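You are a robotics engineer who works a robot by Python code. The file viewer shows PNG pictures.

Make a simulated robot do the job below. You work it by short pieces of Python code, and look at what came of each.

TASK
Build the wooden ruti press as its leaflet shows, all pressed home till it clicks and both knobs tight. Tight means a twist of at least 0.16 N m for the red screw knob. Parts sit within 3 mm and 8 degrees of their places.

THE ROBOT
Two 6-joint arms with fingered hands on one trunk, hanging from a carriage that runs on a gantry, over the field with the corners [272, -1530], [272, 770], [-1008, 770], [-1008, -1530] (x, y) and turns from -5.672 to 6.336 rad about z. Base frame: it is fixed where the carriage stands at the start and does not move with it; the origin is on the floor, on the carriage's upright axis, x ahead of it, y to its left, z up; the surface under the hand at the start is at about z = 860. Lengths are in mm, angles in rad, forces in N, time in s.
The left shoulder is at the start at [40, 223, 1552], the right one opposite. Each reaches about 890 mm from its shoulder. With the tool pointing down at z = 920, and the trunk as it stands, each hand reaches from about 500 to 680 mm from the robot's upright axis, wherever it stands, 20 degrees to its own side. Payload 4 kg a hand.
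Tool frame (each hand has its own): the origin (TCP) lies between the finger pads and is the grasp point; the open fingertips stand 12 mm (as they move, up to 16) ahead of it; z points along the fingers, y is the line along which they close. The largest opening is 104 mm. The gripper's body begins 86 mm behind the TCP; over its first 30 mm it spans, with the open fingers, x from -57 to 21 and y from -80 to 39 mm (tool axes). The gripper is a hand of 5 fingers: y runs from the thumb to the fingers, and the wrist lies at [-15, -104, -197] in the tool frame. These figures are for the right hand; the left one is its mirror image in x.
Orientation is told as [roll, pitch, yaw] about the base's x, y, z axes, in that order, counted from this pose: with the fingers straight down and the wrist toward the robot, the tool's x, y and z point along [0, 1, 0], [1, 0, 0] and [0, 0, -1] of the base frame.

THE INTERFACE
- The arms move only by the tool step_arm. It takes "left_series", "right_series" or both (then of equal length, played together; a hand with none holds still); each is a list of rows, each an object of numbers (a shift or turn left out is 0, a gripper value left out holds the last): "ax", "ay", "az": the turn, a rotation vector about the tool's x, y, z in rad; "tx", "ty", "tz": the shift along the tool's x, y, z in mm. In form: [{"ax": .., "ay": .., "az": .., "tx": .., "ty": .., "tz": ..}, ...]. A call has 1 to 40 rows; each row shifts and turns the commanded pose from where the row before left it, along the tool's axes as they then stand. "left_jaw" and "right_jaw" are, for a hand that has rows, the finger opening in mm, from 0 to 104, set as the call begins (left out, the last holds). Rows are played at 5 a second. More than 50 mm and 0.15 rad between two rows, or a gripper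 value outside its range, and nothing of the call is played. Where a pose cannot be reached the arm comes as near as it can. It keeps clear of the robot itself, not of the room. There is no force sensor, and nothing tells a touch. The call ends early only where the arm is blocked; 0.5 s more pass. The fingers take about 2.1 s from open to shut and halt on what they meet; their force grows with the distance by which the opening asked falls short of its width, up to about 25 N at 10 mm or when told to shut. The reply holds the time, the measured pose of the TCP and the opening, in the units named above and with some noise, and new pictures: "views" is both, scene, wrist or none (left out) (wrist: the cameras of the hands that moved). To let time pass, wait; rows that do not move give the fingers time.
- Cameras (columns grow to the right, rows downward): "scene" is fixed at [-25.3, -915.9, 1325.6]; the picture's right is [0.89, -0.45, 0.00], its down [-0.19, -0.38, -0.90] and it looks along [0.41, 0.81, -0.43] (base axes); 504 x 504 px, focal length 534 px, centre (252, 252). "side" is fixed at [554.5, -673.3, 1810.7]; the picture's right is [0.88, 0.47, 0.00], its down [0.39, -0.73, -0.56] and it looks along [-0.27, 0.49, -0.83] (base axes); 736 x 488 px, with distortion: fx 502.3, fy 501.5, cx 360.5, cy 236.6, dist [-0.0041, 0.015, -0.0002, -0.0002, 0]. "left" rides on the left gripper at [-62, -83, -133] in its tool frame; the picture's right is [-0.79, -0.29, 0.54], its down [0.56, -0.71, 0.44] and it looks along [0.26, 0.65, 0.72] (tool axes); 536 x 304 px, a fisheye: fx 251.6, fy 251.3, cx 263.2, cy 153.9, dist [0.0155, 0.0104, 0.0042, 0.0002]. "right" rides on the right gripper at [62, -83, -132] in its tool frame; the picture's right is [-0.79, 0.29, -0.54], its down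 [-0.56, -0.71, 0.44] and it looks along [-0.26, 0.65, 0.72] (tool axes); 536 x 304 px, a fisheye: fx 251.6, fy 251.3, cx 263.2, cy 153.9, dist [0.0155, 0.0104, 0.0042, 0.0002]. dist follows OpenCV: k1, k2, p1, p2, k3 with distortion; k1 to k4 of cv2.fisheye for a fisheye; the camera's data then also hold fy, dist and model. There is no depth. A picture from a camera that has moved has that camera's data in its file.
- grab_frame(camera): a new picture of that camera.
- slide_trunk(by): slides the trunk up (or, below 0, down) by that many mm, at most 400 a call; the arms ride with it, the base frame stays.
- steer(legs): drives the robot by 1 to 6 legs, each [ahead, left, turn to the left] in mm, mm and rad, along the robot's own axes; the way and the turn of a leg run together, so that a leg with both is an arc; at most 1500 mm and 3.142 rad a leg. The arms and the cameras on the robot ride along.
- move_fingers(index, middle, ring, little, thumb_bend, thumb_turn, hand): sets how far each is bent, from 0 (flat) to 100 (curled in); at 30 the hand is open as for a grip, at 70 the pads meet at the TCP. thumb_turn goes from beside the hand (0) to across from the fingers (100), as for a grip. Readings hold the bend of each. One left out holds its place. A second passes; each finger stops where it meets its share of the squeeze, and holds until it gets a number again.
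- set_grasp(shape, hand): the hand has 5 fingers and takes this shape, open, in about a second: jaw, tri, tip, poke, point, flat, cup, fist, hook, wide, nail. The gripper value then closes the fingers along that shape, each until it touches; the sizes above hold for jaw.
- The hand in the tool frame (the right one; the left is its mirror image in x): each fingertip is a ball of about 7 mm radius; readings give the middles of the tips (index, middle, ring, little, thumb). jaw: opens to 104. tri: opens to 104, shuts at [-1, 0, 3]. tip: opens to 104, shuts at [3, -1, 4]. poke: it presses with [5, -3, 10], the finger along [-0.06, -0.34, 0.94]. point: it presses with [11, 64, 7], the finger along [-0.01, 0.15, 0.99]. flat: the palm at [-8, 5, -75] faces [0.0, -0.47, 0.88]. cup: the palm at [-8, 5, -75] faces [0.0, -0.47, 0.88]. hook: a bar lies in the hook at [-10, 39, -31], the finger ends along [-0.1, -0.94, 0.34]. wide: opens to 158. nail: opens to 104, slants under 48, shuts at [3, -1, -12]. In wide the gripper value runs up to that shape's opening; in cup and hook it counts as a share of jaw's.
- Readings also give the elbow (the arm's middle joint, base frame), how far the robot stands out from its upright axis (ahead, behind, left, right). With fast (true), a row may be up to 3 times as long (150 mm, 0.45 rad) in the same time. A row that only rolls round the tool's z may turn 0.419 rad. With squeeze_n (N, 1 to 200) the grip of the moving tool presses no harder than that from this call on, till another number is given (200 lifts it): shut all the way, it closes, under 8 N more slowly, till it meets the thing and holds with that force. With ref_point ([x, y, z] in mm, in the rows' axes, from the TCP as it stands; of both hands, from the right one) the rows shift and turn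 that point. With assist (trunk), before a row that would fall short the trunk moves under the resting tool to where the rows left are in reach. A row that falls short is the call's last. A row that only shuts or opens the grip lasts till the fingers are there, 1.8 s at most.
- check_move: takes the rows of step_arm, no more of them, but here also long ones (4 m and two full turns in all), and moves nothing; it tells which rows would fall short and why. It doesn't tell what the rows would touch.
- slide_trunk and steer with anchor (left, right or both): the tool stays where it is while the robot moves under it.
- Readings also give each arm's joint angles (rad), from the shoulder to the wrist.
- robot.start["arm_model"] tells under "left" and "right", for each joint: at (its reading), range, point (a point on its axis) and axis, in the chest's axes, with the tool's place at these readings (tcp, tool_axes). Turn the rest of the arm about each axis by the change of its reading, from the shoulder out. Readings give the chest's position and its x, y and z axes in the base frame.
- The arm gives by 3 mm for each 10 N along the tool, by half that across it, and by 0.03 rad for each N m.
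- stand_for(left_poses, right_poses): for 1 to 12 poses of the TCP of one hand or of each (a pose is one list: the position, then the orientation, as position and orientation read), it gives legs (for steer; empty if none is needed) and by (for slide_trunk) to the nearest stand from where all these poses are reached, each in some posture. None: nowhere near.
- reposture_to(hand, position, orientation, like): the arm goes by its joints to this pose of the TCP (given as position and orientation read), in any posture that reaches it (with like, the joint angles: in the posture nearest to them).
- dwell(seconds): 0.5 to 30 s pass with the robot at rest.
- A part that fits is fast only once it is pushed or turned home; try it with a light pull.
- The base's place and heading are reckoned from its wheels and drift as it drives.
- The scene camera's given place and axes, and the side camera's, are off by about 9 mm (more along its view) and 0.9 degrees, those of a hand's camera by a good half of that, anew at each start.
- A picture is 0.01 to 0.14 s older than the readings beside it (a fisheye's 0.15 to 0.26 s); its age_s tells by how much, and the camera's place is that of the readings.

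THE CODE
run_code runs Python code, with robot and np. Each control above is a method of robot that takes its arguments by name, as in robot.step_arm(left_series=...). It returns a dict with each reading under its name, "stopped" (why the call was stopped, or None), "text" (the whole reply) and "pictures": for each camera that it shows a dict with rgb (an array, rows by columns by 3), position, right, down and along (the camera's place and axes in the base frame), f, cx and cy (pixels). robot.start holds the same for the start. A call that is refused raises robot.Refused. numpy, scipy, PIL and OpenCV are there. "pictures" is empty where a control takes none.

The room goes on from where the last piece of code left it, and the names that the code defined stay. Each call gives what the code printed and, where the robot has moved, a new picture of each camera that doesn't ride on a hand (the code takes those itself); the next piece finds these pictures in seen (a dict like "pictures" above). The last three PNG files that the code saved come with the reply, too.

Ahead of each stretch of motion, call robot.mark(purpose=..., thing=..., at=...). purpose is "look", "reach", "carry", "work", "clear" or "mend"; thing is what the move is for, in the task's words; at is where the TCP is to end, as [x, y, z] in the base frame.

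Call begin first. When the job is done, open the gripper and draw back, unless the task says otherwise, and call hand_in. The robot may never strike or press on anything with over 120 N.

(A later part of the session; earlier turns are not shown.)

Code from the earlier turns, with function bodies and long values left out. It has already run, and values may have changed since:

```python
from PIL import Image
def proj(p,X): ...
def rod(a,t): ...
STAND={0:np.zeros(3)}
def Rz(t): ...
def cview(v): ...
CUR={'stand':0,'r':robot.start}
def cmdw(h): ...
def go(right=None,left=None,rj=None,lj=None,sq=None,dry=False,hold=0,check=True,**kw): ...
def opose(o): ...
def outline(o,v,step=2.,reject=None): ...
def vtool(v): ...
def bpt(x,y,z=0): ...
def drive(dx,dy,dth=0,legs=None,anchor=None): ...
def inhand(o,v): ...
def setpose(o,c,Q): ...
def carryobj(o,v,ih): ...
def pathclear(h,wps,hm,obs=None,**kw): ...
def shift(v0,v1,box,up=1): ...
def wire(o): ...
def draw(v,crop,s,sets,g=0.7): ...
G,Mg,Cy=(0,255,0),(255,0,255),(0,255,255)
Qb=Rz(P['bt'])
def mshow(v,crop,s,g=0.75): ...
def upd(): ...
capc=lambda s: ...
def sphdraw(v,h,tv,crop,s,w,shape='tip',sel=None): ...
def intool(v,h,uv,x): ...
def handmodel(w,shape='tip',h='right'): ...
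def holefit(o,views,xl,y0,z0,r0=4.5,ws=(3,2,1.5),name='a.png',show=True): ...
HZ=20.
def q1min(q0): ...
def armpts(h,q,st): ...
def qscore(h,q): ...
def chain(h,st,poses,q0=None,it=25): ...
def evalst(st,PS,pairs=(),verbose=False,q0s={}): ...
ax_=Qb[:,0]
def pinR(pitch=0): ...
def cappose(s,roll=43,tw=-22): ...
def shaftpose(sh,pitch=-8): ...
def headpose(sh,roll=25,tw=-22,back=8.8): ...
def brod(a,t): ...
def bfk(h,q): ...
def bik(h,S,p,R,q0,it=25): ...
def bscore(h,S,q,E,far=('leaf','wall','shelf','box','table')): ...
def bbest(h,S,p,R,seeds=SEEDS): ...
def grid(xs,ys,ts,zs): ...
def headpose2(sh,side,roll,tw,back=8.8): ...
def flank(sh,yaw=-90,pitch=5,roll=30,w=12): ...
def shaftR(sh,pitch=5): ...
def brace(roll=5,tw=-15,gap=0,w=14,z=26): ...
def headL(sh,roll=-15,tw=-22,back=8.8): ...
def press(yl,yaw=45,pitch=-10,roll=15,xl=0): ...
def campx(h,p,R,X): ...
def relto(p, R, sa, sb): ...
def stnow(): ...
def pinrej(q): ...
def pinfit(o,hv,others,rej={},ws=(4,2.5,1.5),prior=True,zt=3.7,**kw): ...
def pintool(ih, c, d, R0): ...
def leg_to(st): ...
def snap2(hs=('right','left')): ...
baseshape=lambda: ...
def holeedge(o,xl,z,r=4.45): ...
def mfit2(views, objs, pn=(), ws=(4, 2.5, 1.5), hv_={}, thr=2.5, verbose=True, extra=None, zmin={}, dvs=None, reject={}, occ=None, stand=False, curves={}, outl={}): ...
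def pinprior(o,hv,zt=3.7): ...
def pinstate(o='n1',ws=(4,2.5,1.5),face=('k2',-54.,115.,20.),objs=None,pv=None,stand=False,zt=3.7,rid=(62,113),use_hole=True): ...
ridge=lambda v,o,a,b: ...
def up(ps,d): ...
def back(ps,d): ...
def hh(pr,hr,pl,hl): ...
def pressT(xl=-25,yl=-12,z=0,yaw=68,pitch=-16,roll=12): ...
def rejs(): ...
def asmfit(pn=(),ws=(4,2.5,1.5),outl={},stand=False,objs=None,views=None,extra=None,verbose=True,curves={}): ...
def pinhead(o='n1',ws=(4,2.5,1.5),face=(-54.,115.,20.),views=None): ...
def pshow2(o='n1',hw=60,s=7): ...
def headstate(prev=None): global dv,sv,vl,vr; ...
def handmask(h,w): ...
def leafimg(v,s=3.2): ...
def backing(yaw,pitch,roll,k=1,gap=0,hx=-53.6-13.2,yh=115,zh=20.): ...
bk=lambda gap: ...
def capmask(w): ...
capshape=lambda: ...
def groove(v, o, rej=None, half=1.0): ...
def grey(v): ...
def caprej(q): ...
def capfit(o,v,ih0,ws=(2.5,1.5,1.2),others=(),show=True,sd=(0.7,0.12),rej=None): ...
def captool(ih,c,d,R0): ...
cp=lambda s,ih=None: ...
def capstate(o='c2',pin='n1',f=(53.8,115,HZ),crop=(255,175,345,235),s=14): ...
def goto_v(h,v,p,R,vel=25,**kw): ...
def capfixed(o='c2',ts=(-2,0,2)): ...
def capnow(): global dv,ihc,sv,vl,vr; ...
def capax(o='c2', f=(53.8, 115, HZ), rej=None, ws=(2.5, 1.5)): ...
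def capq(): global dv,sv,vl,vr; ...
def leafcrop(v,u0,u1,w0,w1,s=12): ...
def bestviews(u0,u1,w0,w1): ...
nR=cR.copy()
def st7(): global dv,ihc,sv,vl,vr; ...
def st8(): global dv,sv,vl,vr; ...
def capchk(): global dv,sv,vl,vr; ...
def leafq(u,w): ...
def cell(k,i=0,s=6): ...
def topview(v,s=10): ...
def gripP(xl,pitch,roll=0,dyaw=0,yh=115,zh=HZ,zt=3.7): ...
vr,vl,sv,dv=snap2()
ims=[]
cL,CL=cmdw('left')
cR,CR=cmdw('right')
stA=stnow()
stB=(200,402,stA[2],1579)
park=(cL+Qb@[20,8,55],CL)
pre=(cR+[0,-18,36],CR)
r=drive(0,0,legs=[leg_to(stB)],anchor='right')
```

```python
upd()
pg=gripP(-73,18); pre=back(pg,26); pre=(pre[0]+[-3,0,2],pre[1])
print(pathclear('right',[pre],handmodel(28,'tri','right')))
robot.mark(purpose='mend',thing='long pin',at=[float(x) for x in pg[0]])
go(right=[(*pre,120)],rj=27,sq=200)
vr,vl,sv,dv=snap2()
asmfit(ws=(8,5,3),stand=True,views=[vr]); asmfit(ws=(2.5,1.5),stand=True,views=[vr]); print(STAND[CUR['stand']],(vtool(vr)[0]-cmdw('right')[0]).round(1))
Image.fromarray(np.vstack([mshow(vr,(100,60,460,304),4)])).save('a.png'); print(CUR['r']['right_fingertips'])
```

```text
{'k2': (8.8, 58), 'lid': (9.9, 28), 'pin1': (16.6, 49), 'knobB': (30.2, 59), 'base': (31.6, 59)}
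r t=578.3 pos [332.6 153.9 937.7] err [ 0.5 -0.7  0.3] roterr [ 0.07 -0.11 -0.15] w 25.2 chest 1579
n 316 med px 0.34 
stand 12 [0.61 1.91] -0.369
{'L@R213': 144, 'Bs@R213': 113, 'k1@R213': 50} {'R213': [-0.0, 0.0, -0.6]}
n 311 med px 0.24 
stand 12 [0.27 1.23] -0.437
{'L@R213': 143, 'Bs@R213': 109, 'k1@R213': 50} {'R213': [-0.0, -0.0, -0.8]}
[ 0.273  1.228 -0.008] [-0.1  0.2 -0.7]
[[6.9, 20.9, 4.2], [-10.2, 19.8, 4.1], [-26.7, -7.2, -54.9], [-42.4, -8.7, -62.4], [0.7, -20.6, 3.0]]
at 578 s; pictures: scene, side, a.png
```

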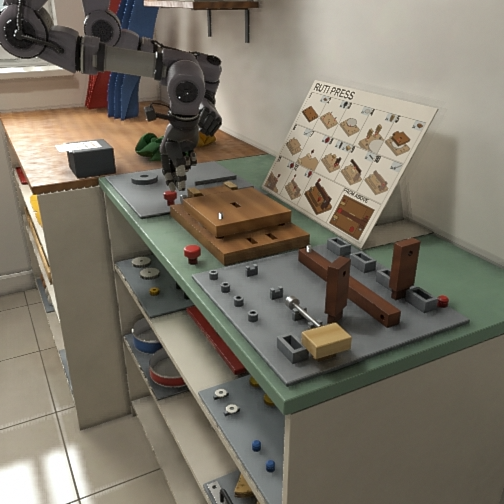

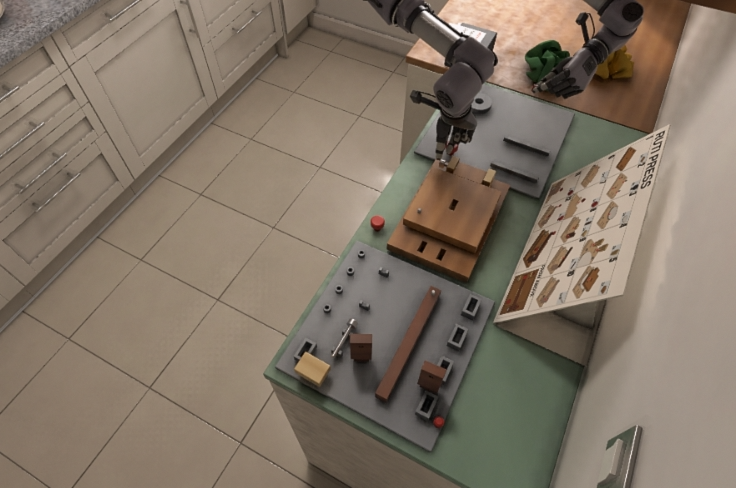

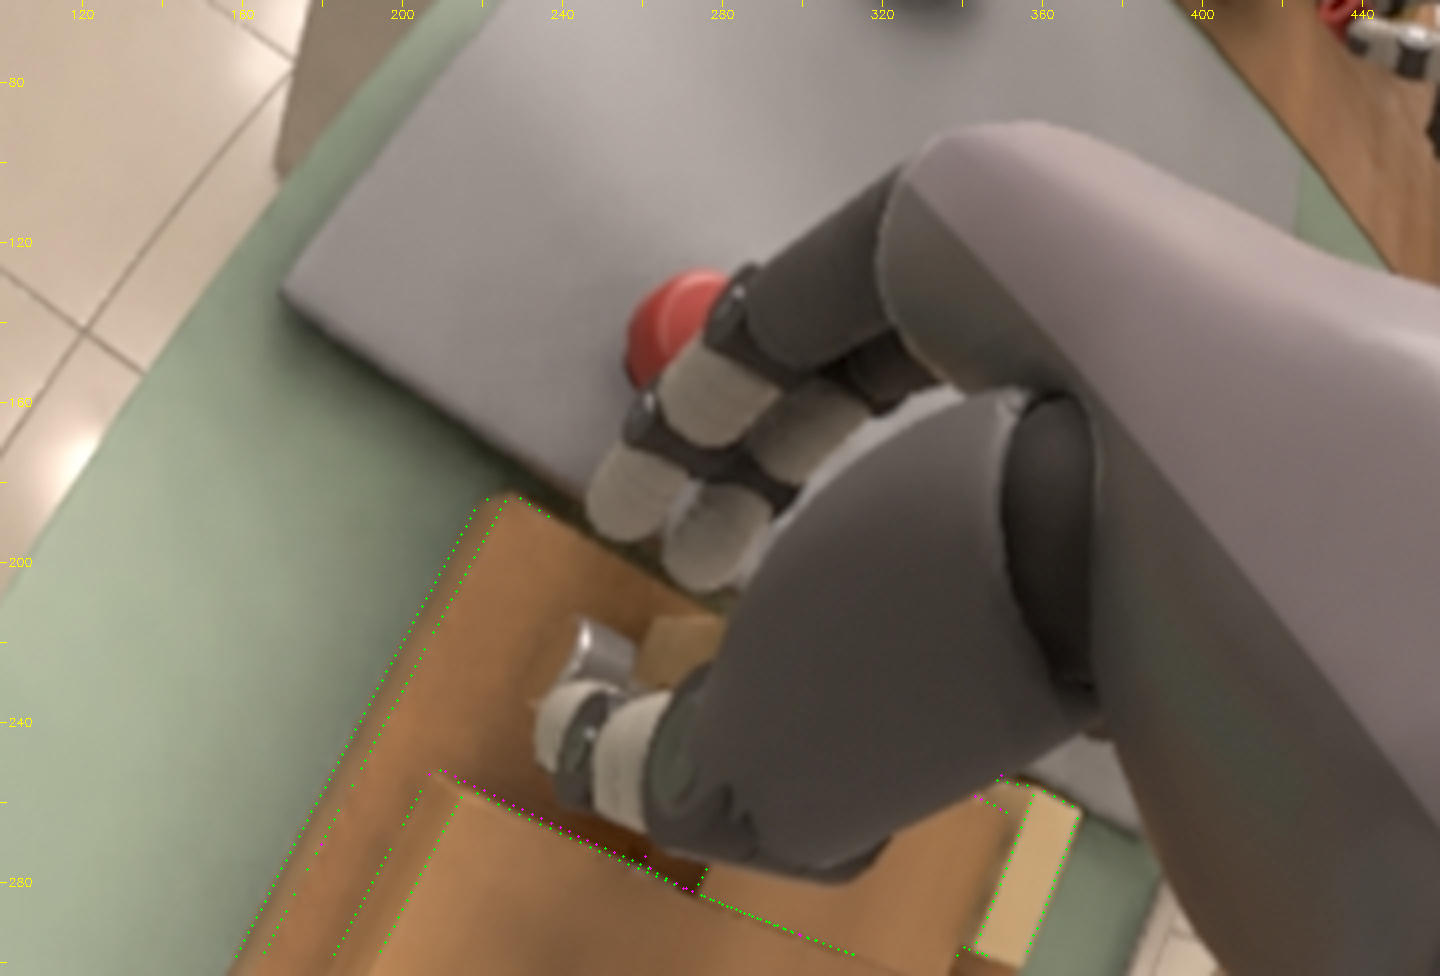

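```python
pg=gripP(-72.2,18); eR=np.array([-0.1,0.2,-0.5])
print(pathclear('right',[pg],handmodel(26,'tri','right')))
go(right=[(back(pg,12)[0]-eR,pg[1],50,4),(pg[0]-eR,pg[1],30)])
vr,vl,sv,dv=snap2(); asmfit(ws=(4,2.5,1.5),views=[vr]); pv,Rv=vtool(vr); print((pv-cmdw('right')[0]).round(1),((pv+np.array(CUR['r']['right_fingertips'])[[0,1,4]]@Rv.T-bpt(0,115,HZ))@Qb).round(1))
setpose('n1',bpt(-54-10.7,115,HZ-0.3),Qb)
Image.fromarray(draw(vr,(200,150,320,240),10,[(outline('n1',vr,step=2)()[0],Cy),(wire('k2'),Mg)])).save('a.png')
```

```text
{'lid': (1.8, 56), 'k2': (2.7, 54), 'pin1': (3.0, 44), 'base': (5.2, 58), 'knobB': (18.7, 57)}
r t=579.7 pos [336.8 145.7 909.3] err [ 0.7 -0.7 -1.9] roterr [ 0.12 -0.05  0.03] w 25.2 chest 1579
n 337 med px 0.34 
{'L@R214': 170, 'Bs@R214': 112, 'k1@R214': 49} {'R214': [-0.1, 1.4, 1.2]}
[ 0.5  0.7 -1.5] [[-79.9  20.6  -8. ]
 [-62.8  19.5  -7.5]
 [-73.8 -18.6   5.9]]
at 580 s; pictures: scene, side, a.png
```

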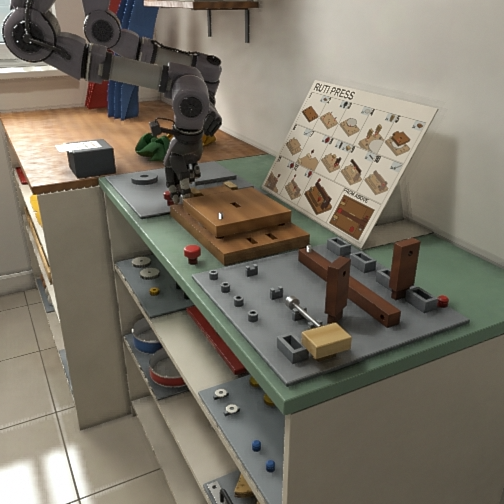

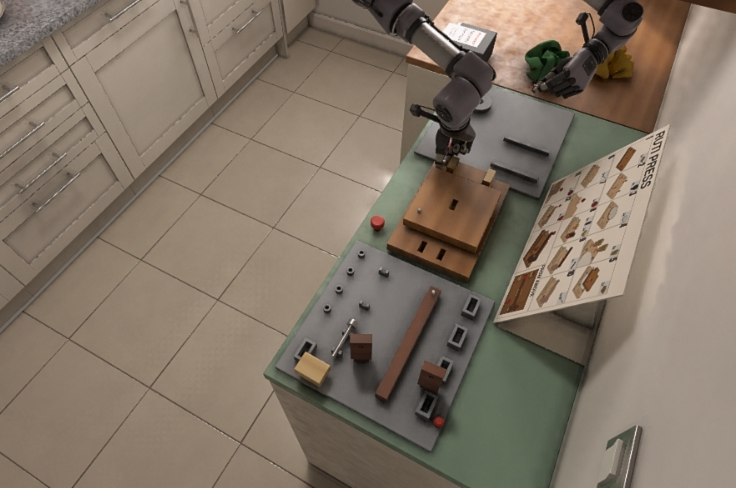

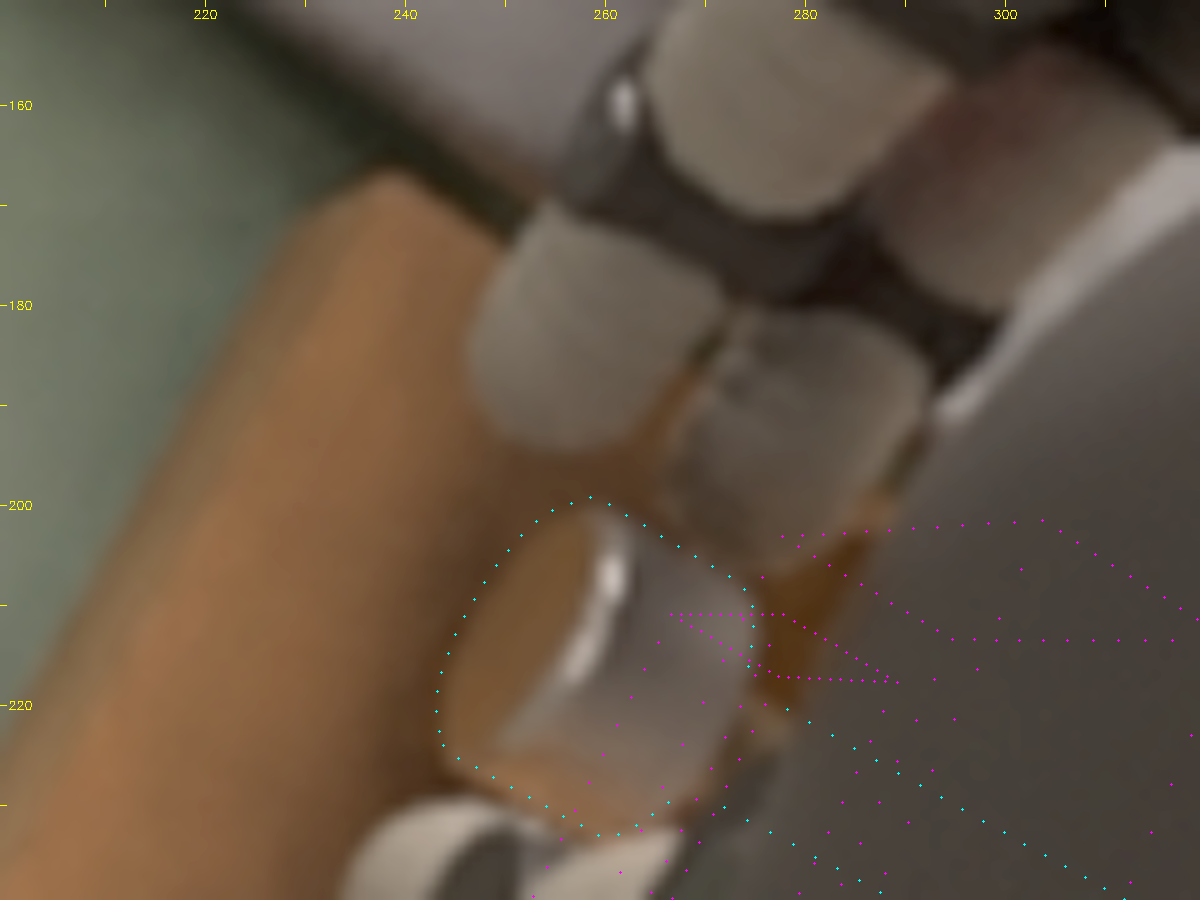

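```python
prev=(vr,vl,sv,dv)
cR,CR=cmdw('right')
go(right=[(cR+[0,-0.5,0.8],CR,5)],rj=0,sq=10,hold=3)
print(CUR['r']['right_fingertips'])
cR,CR=cmdw('right'); robot.mark(purpose='mend',thing='long pin',at=[float(x) for x in cR-70*ax_])
go(right=[(cR-70*ax_+[0,0,-0.5],CR,55)])
vr,vl,sv,dv=snap2(); asmfit(ws=(4,2.5,1.5),views=[vr]); pv,Rv=vtool(vr); print((pv-cmdw('right')[0]).round(1),((pv+np.array(CUR['r']['right_fingertips'])[[0,1,4]]@Rv.T-bpt(0,115,HZ))@Qb).round(1))
setpose('n1',bpt(-54-80.7,115,HZ-0.6),Qb); print('scene shift',shift(prev[2],sv,(215,240,300,268)),'side',shift(prev[3],dv,(385,235,480,285)))
Image.fromarray(draw(vr,(200,150,400,304),6,[(outline('n1',vr,step=3)()[0],Cy),(wire('k2'),Mg)])).save('a.png')
```

```text
r t=582.1 pos [336.8 145.3 910.9] err [ 0.7 -0.6 -1.1] roterr [ 0.24 -0.05  0.03] w 12.7 chest 1579
[[6.5, 12.7, 4.3], [-10.0, 15.0, 3.8], [-27.2, -5.0, -65.8], [-42.6, -7.4, -71.1], [0.2, -14.9, 2.9]]
r t=583.9 pos [265.5 144.8 910.6] err [-0.6 -0.3 -0.9] roterr [0.07 0.   0.18] w 11.6 chest 1579
n 155 med px 0.28 
{'L@R215': 45, 'Bs@R215': 28, 'k2@R215': 76} {'R215': [1.5, 1.5, -0.9]}
[ 0.7  1.1 -1.6] [[-148.7   10.5   -4.5]
 [-132.9   14.9   -5.6]
 [-142.6  -12.5    3.9]]
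scene shift [ 0.03  0.01  1.02 -0.09] side [ 0.03  0.03  1.01 -0.18]
at 584 s; pictures: scene, side, a.png
```

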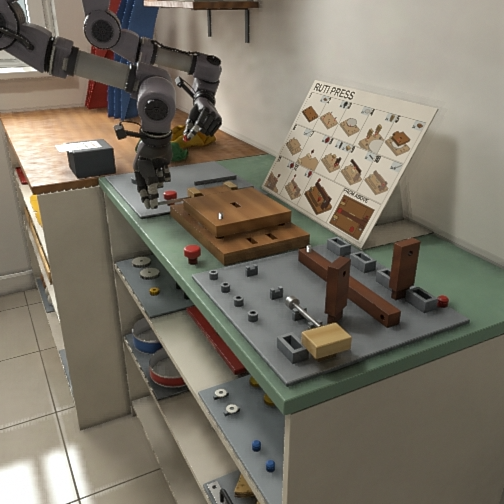

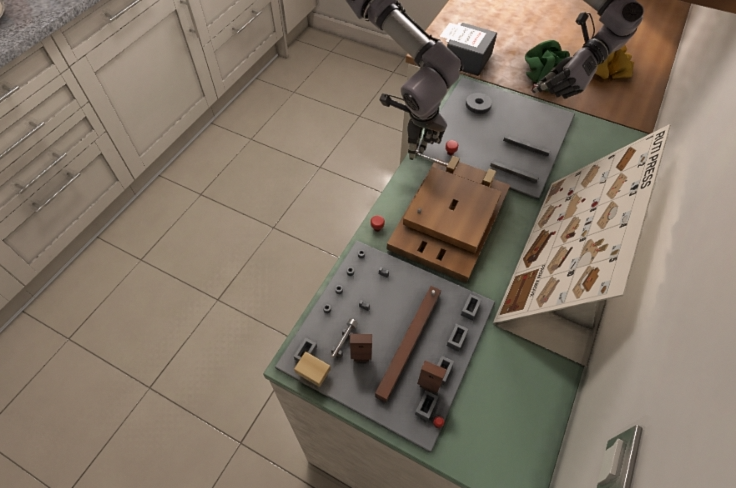

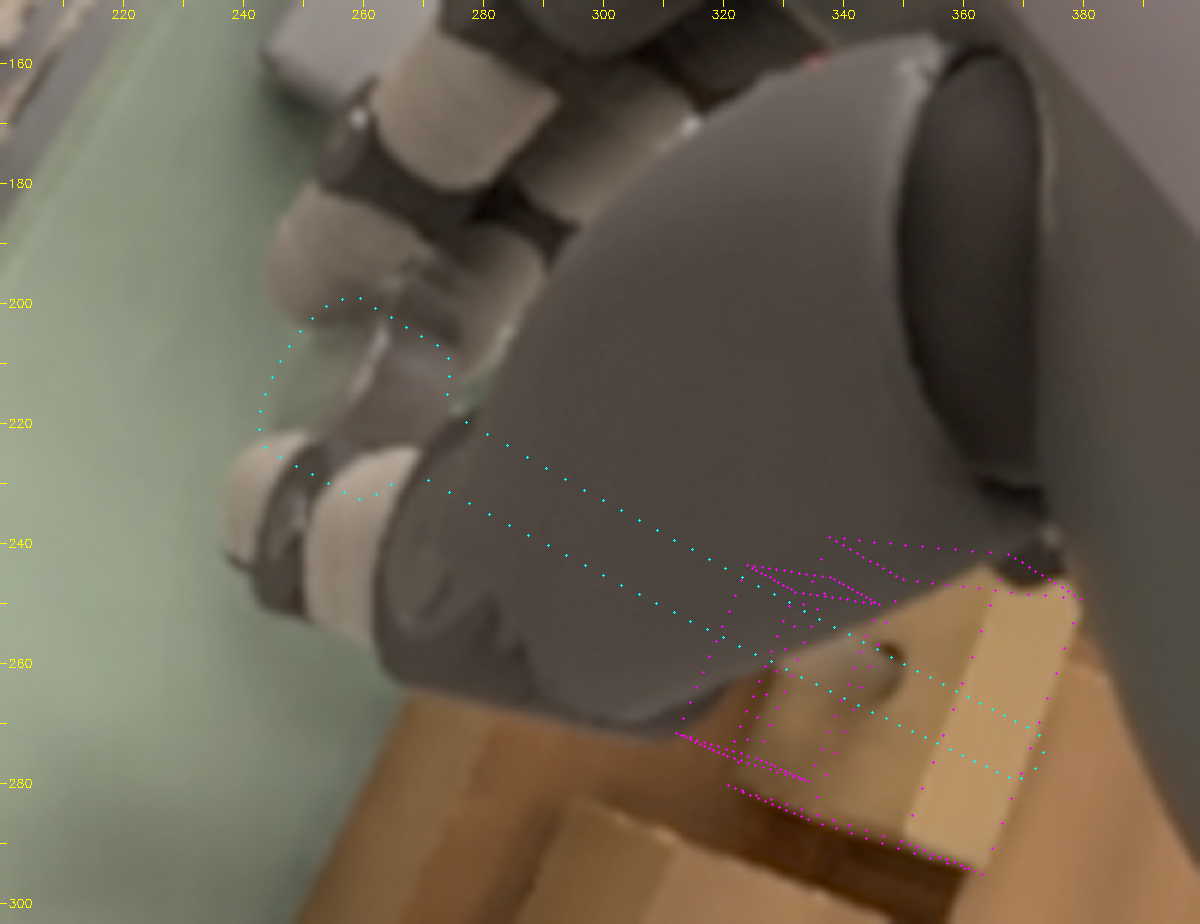

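```python
cR,CR=cmdw('right')
go(right=[(cR+[0,0,-0.5],CR,5)],rj=25,hold=1)
pg=gripP(-97.5,2,zh=HZ-1.2); eR=np.array([0.3,1.0,-1.2])
robot.mark(purpose='mend',thing='long pin',at=[float(x) for x in pg[0]])
go(right=[(cR+18*ax_,CR,50,6),(pg[0]-eR,pg[1],50)])
vr,vl,sv,dv=snap2(); asmfit(ws=(4,2.5,1.5),views=[vr]); pv,Rv=vtool(vr); print((pv-cmdw('right')[0]).round(1),((pv+np.array(CUR['r']['right_fingertips'])[[0,1,4]]@Rv.T-bpt(0,115,HZ))@Qb).round(1))
setpose('n1',bpt(-54-79.5,115,HZ-2.2),Qb@rod([0,1,0],-0.023))
def ex():
    c,Q=opose('n1'); a=(c-bpt(-54,115,HZ))@Qb; d=Qb.T@Q[:,0]; m=a-d*a[0]/d[0]; return np.array([m[1]/0.3,(m[2]+0.45)/0.2,d[1]/0.012,(d[2]-0.02)/0.008])
asmfit(['n1.'+k for k in 'xyztb'],(3,2,1.5),outl={vr:['n1'],sv:['n1'],dv:['n1']},views=[vr,sv,dv],extra=ex)
c,Q=opose('n1'); print('shoulder',((c-bpt(-54,115,HZ))@Qb).round(1),(Qb.T@Q[:,0]).round(3),'pin at hand',((c+36*Q[:,0]-pv)@Rv).round(1))
Image.fromarray(draw(vr,(180,150,400,304),6,[(outline('n1',vr,step=3)()[0],Cy),(wire('k2'),Mg)])).save('a.png')
```

```text
r t=585.5 pos [265.7 143.9 908.8] err [-0.5 -1.2 -2.2] roterr [ 0.18 -0.11  0.04] w 26.2 chest 1579
r t=587.0 pos [310.6 143.6 910.2] err [ 0.1 -0.7 -0.7] roterr [-0.01  0.06  0.12] w 26.1 chest 1579
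n 164 med px 0.24 
{'L@R216': 74, 'Bs@R216': 62, 'k1@R216': 9, 'k2@R216': 13} {'R216': [0.4, 1.2, -2.3]}
[ 0.3 -0.6 -1.5] [[-106.7   18.2   -2.5]
 [ -89.3   18.3   -2.5]
 [ -99.5  -22.2   -0. ]]
n 287 med px 0.27 n1.x=276.6(0.14) n1.y=146.9(0.25) n1.z=902.4(0.29) n1.t=-0.0146(0.0039) n1.b=-0.0535(0.004)
{'L@R216': 72, 'Bs@R216': 61, 'k1@R216': 9, 'k2@R216': 12, 'n1@R216': 61, 'n1@S216': 30, 'n1@D216': 27} {'R216': [0.4, 0.9, -2.0]}
shoulder [-79.1   2.4  -4.9] [ 0.998 -0.026  0.053] pin at hand [-1.8  2.8  5. ]
at 587 s; pictures: scene, side, a.png
```

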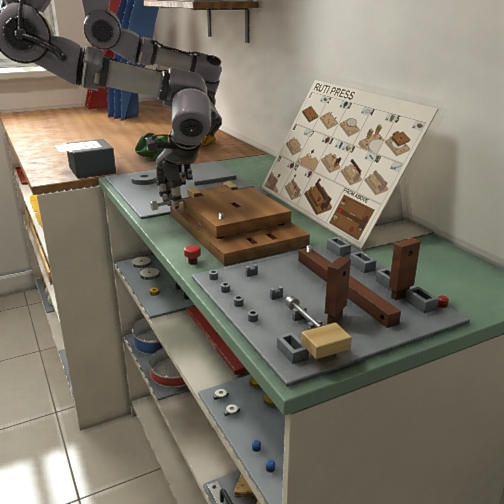

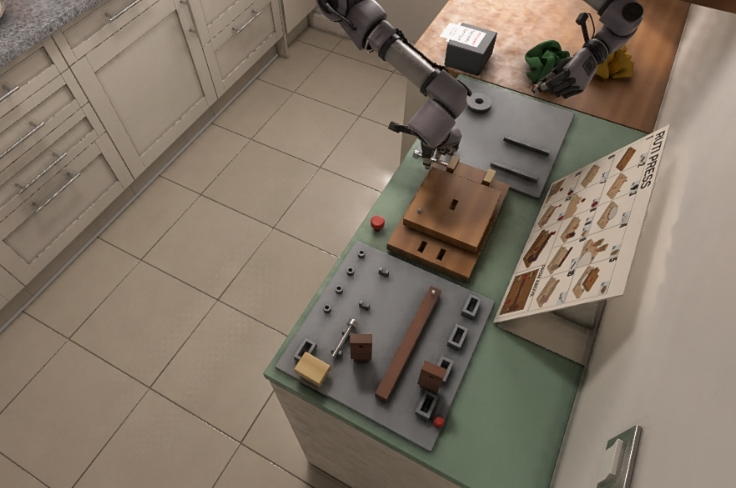

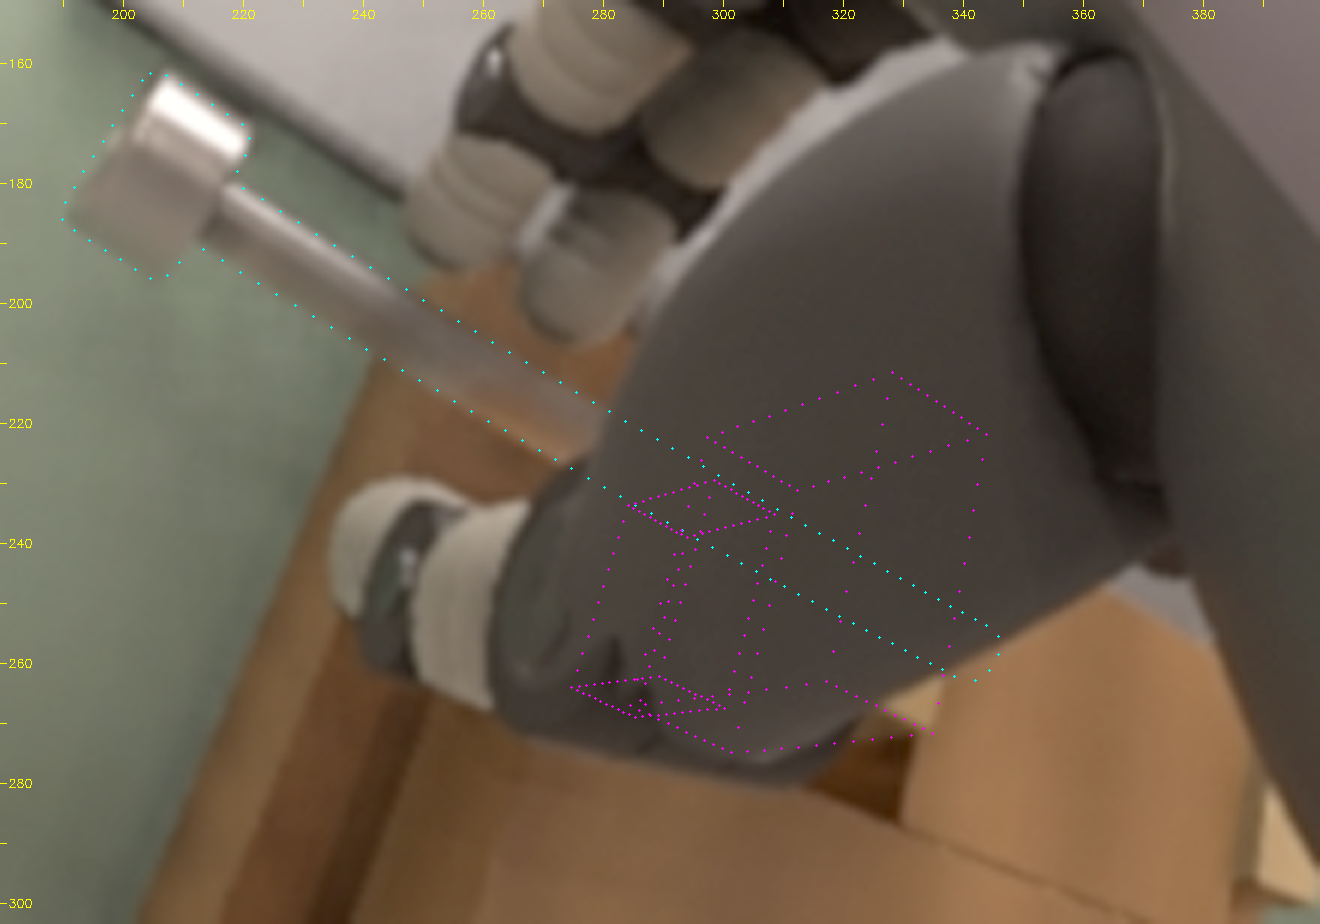

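```python
cR,CR=cmdw('right'); Rt=rod([0,1,0],-0.04)
go(right=[(cR+[0,2.6,-1.2],Rt@CR,8)],rj=0,sq=18,hold=5)
print(CUR['r']['right_fingertips'])
vr,vl,sv,dv=snap2(); asmfit(['n1.'+k for k in 'xyztb'],(3,2,1.5),outl={vr:['n1'],sv:['n1'],dv:['n1']},views=[vr,sv,dv],extra=ex)
pv,Rv=vtool(vr); c,Q=opose('n1'); print('shoulder',((c-bpt(-54,115,HZ))@Qb).round(1),(Qb.T@Q[:,0]).round(3),'pin at hand',((c+36*Q[:,0]-pv)@Rv).round(1),(Rv.T@Q[:,0]).round(3),'err',(pv-cmdw('right')[0]).round(1))
ihp=inhand('n1',vr)
Image.fromarray(draw(vr,(180,150,400,304),6,[(outline('n1',vr,step=3)()[0],Cy),(wire('k2'),Mg)])).save('a.png')
```

```text
r t=588.8 pos [309.6 145.1 908.1] err [-0.9 -1.8 -1.6] roterr [ 0.02 -0.06  0.32] w 1.4 chest 1579
[[6.5, 8.3, 3.4], [-10.0, 6.6, 5.1], [-25.9, -6.9, -58.6], [-42.7, -9.4, -64.5], [0.2, -8.8, 3.0]]
n 336 med px 0.26 n1.x=277.3(0.13) n1.y=146.3(0.22) n1.z=902.6(0.31) n1.t=-0.00877(0.0038) n1.b=-0.051(0.0043)
{'L@R217': 84, 'Bs@R217': 71, 'k1@R217': 15, 'k2@R217': 34, 'n1@R217': 59, 'n1@S217': 31, 'n1@D217': 27} {'R217': [-0.3, 0.5, -0.2]}
shoulder [-78.4   1.8  -4.7] [ 0.998 -0.02   0.051] pin at hand [-2.7 -1.1  4.1] [-1.    -0.023 -0.007] err [-0.1  0.3 -1.4]
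at 589 s; pictures: scene, side, a.png
```

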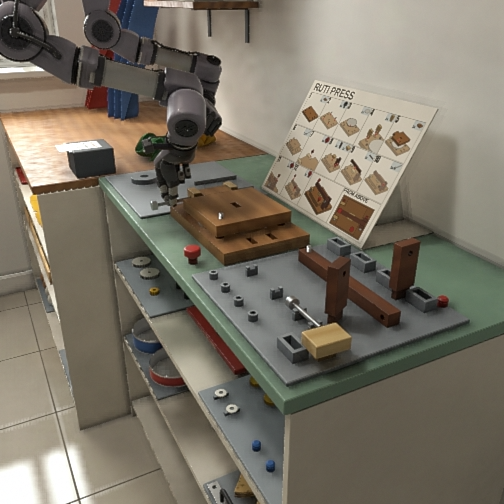

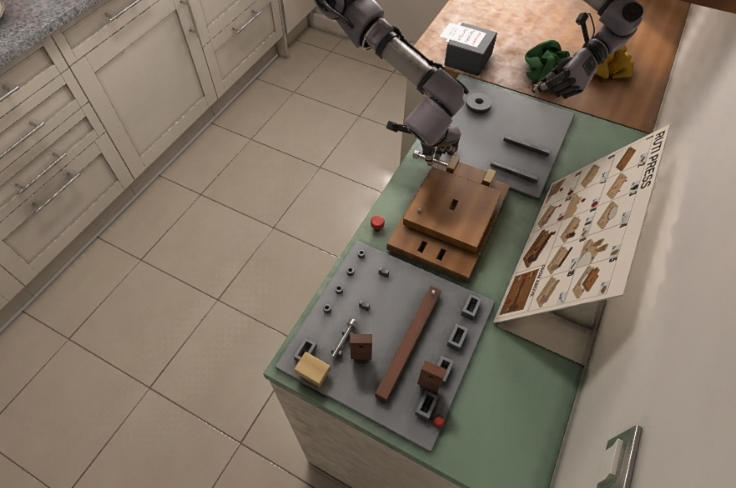

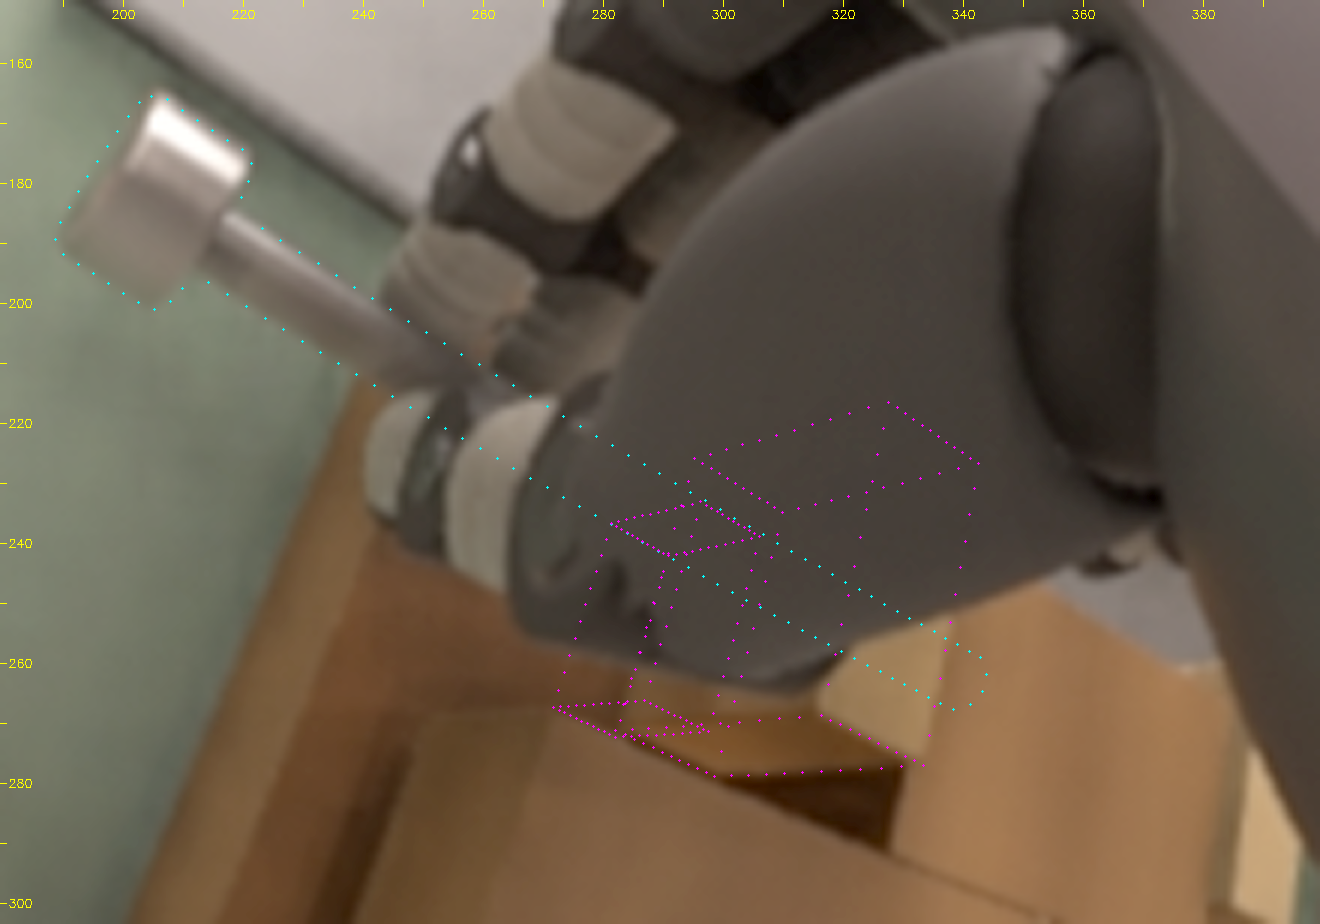

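```python
cR,CR=cmdw('right'); eR=pv-cR; dR=Rv.T@CR
def pinP(s,ih,dy=0,dz=0):
    p,R=pintool(ih,bpt(-54+s-118,115+dy,HZ+dz),ax_,Rv); return p-eR,R@dR
w1=pinP(28,ihp,dz=-0.8); w2=pinP(-22,ihp)
robot.mark(purpose='mend',thing='long pin',at=[float(x) for x in w2[0]])
prev=(vr,vl,sv,dv)
go(right=[(*w1,25,4),(*w2,45)])
vr,vl,sv,dv=snap2(); carryobj('n1',vr,ihp); ihp2=pinstate(rid=None); print('scene shift',shift(prev[2],sv,(215,240,300,268)),'side',shift(prev[3],dv,(385,235,480,285)))
```

```text
r t=591.1 pos [249.6 144.8 912.2] err [ 0.5 -0.3 -0.5] roterr [-0.07 -0.01  0.32] w 0.9 chest 1579
tip [-22.52  -1.04  -2.49] shoulder [-140.5     0.48   -0.6 ] | in tool [34.5  1.3  4.6] [-83.4  -3.2   5.4] | err [ 0.7 -0.7 -1.8] ridge []
n 552 med px 0.27 n1.x=215.1(0.19) n1.y=144.1(0.33) n1.z=906.8(0.3) n1.t=0.00228(0.005) n1.b=0.0206(0.0039)
{'L@R218': 8, 'Bs@R218': 27, 'k2@R218': 71, 'hole@R218': 24, 'n1@R218': 63, 'L@L218': 125, 'Bs@L218': 70, 'k1@L218': 23, 'k2@L218': 21, 'n1@S218': 55, 'n1@D218': 45} {'R218': [0.0, 0.0, 1.1], 'L218': [-0.0, 1.1, -0.6]}
tip [-22.69  -0.79  -2.86] shoulder [-140.66    0.29   -0.43] | in tool [34.5  1.3  4.6] [-83.4  -2.8   5.9] | err [ 0.6 -0.8 -1.6] ridge []
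scene shift [0.03 0.01 1.01 0.13] side [ 0.01  0.03  1.01 -0.68]
at 591 s; pictures: scene, side, a.png, b.png
```

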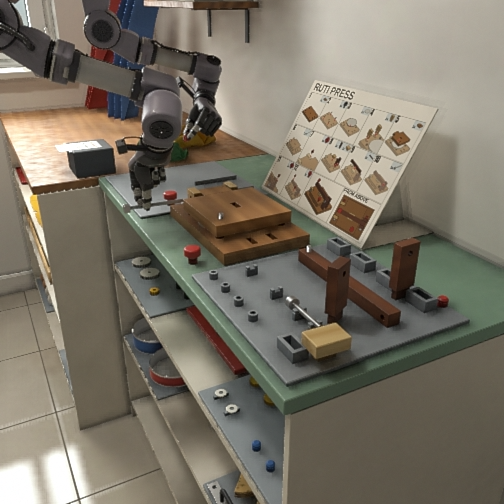

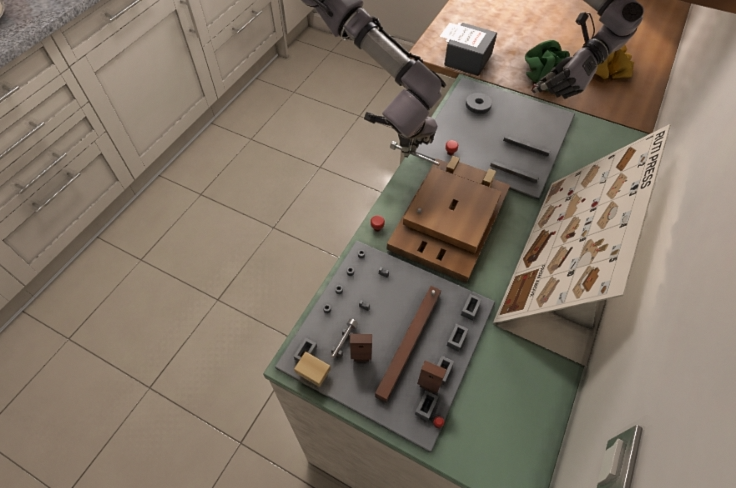

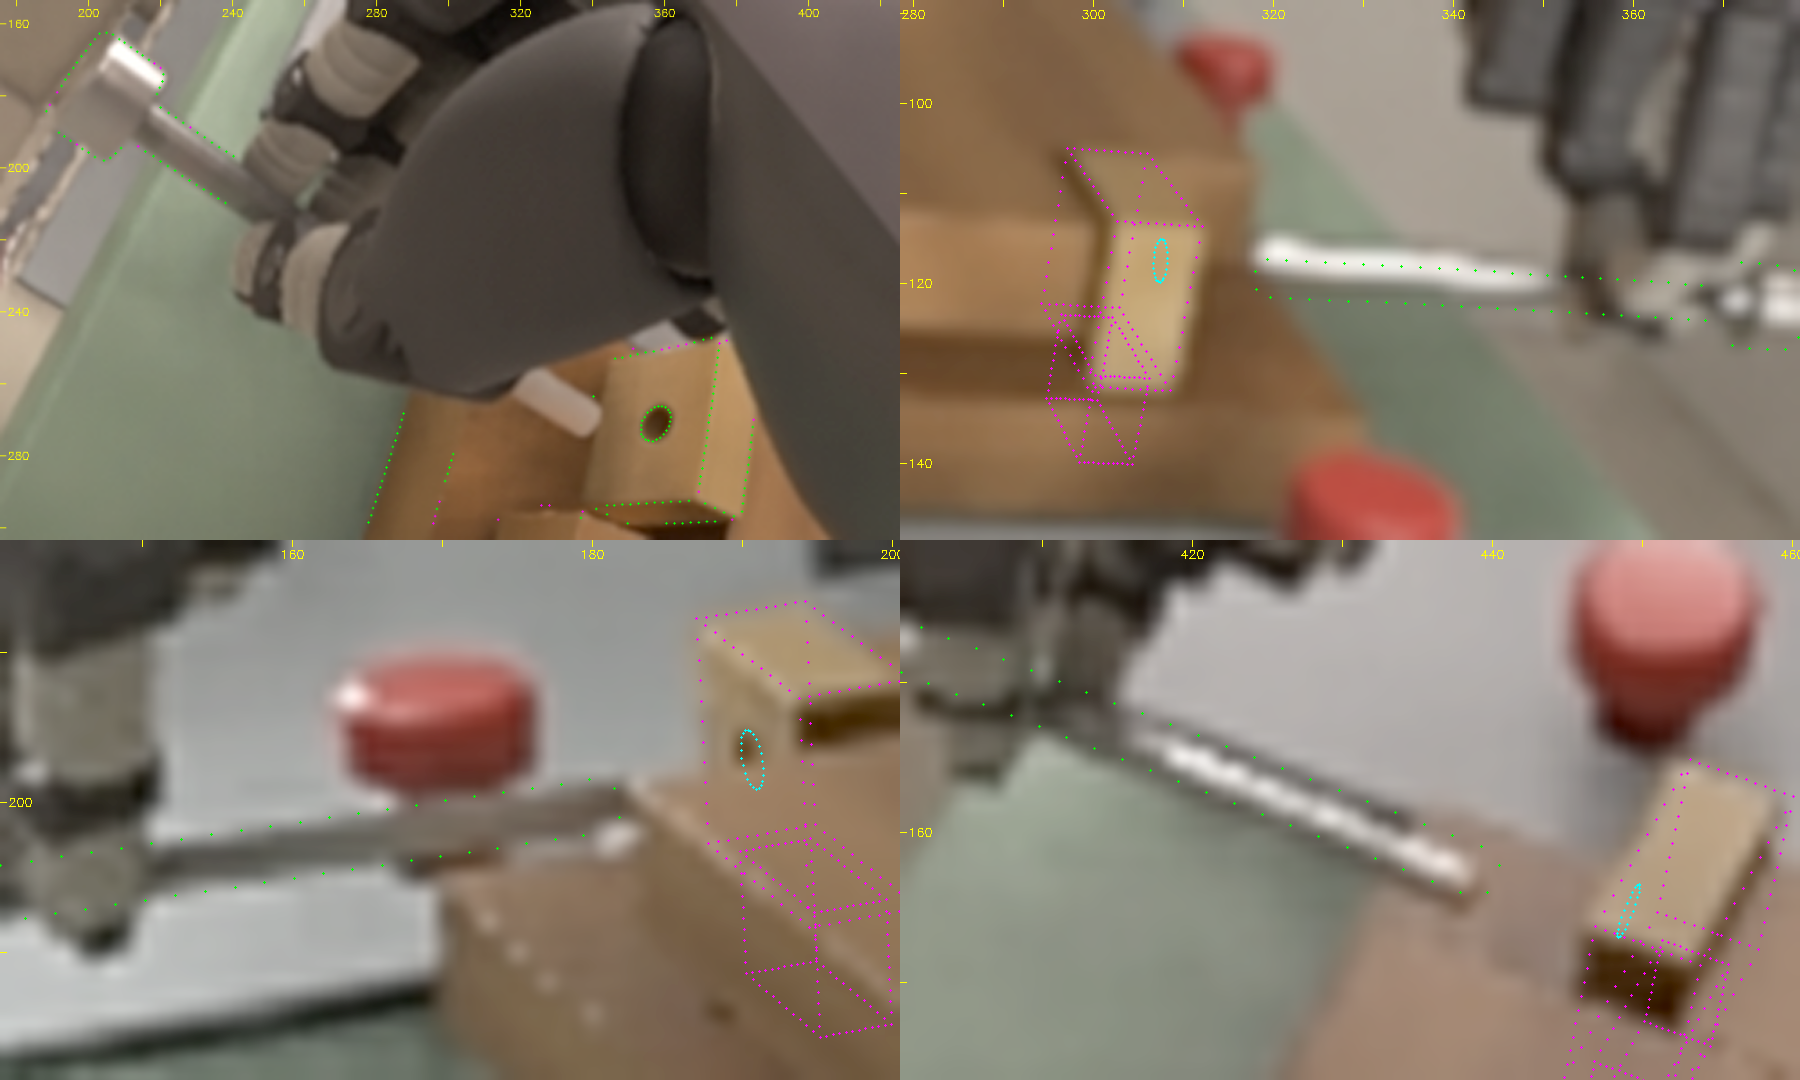

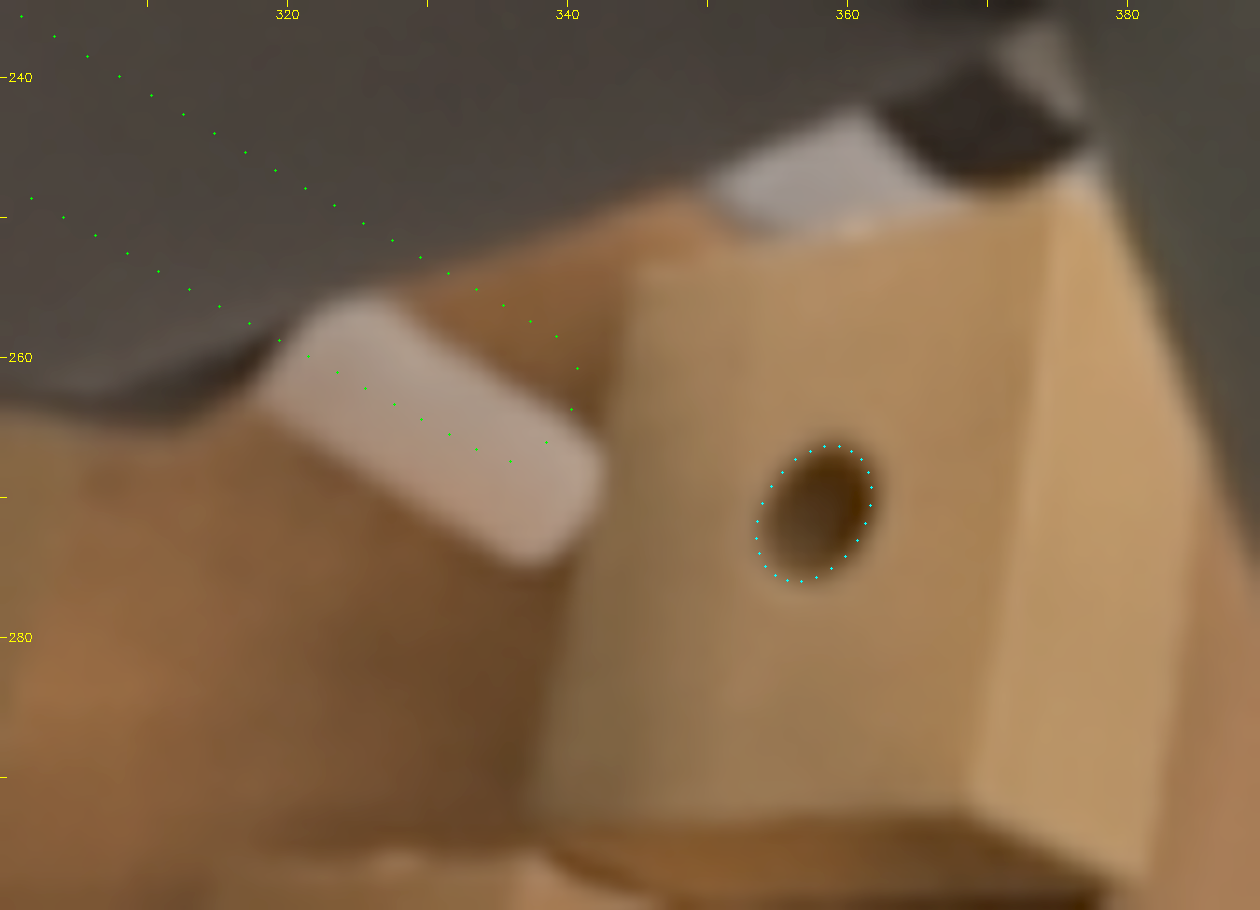

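```python
c,Q=opose('n1'); m=c+35*Q[:,0]; Rr=Rz(-0.07); setpose('n1',m+Rr@(c-m),Rr@Q)
ihp2=pinstate(ws=(5,3,1.5),rid=(72,113))
```

```text
tip [-22.79  -7.18   0.26] shoulder [-140.51    0.87   -0.8 ] | in tool [34.7  1.6  4.5] [-82.7  -9.5   2.7] | err [ 0.9 -0.6 -2.1] ridge []
n 585 med px 0.27 n1.x=215.1(0.18) n1.y=144.5(0.33) n1.z=906.6(0.31) n1.t=-0.0569(0.0029) n1.b=-0.00963(0.0036)
{'L@R218': 8, 'Bs@R218': 27, 'k2@R218': 69, 'hole@R218': 24, 'n1@R218': 85, 'L@L218': 125, 'Bs@L218': 70, 'k1@L218': 23, 'k2@L218': 21, 'n1@S218': 55, 'n1@D218': 44} {'R218': [0.2, 0.1, 0.6], 'L218': [-0.0, 1.1, -0.6]}
tip [-22.93  -7.36   0.48] shoulder [-140.65    0.69   -0.66] | in tool [34.8  1.6  4.4] [-82.7  -9.6   2.5] | err [ 0.8 -0.8 -2. ] ridge [ 0.5  0.3 -0.1 -0. ]
at 591 s; pictures: a.png, b.png
```

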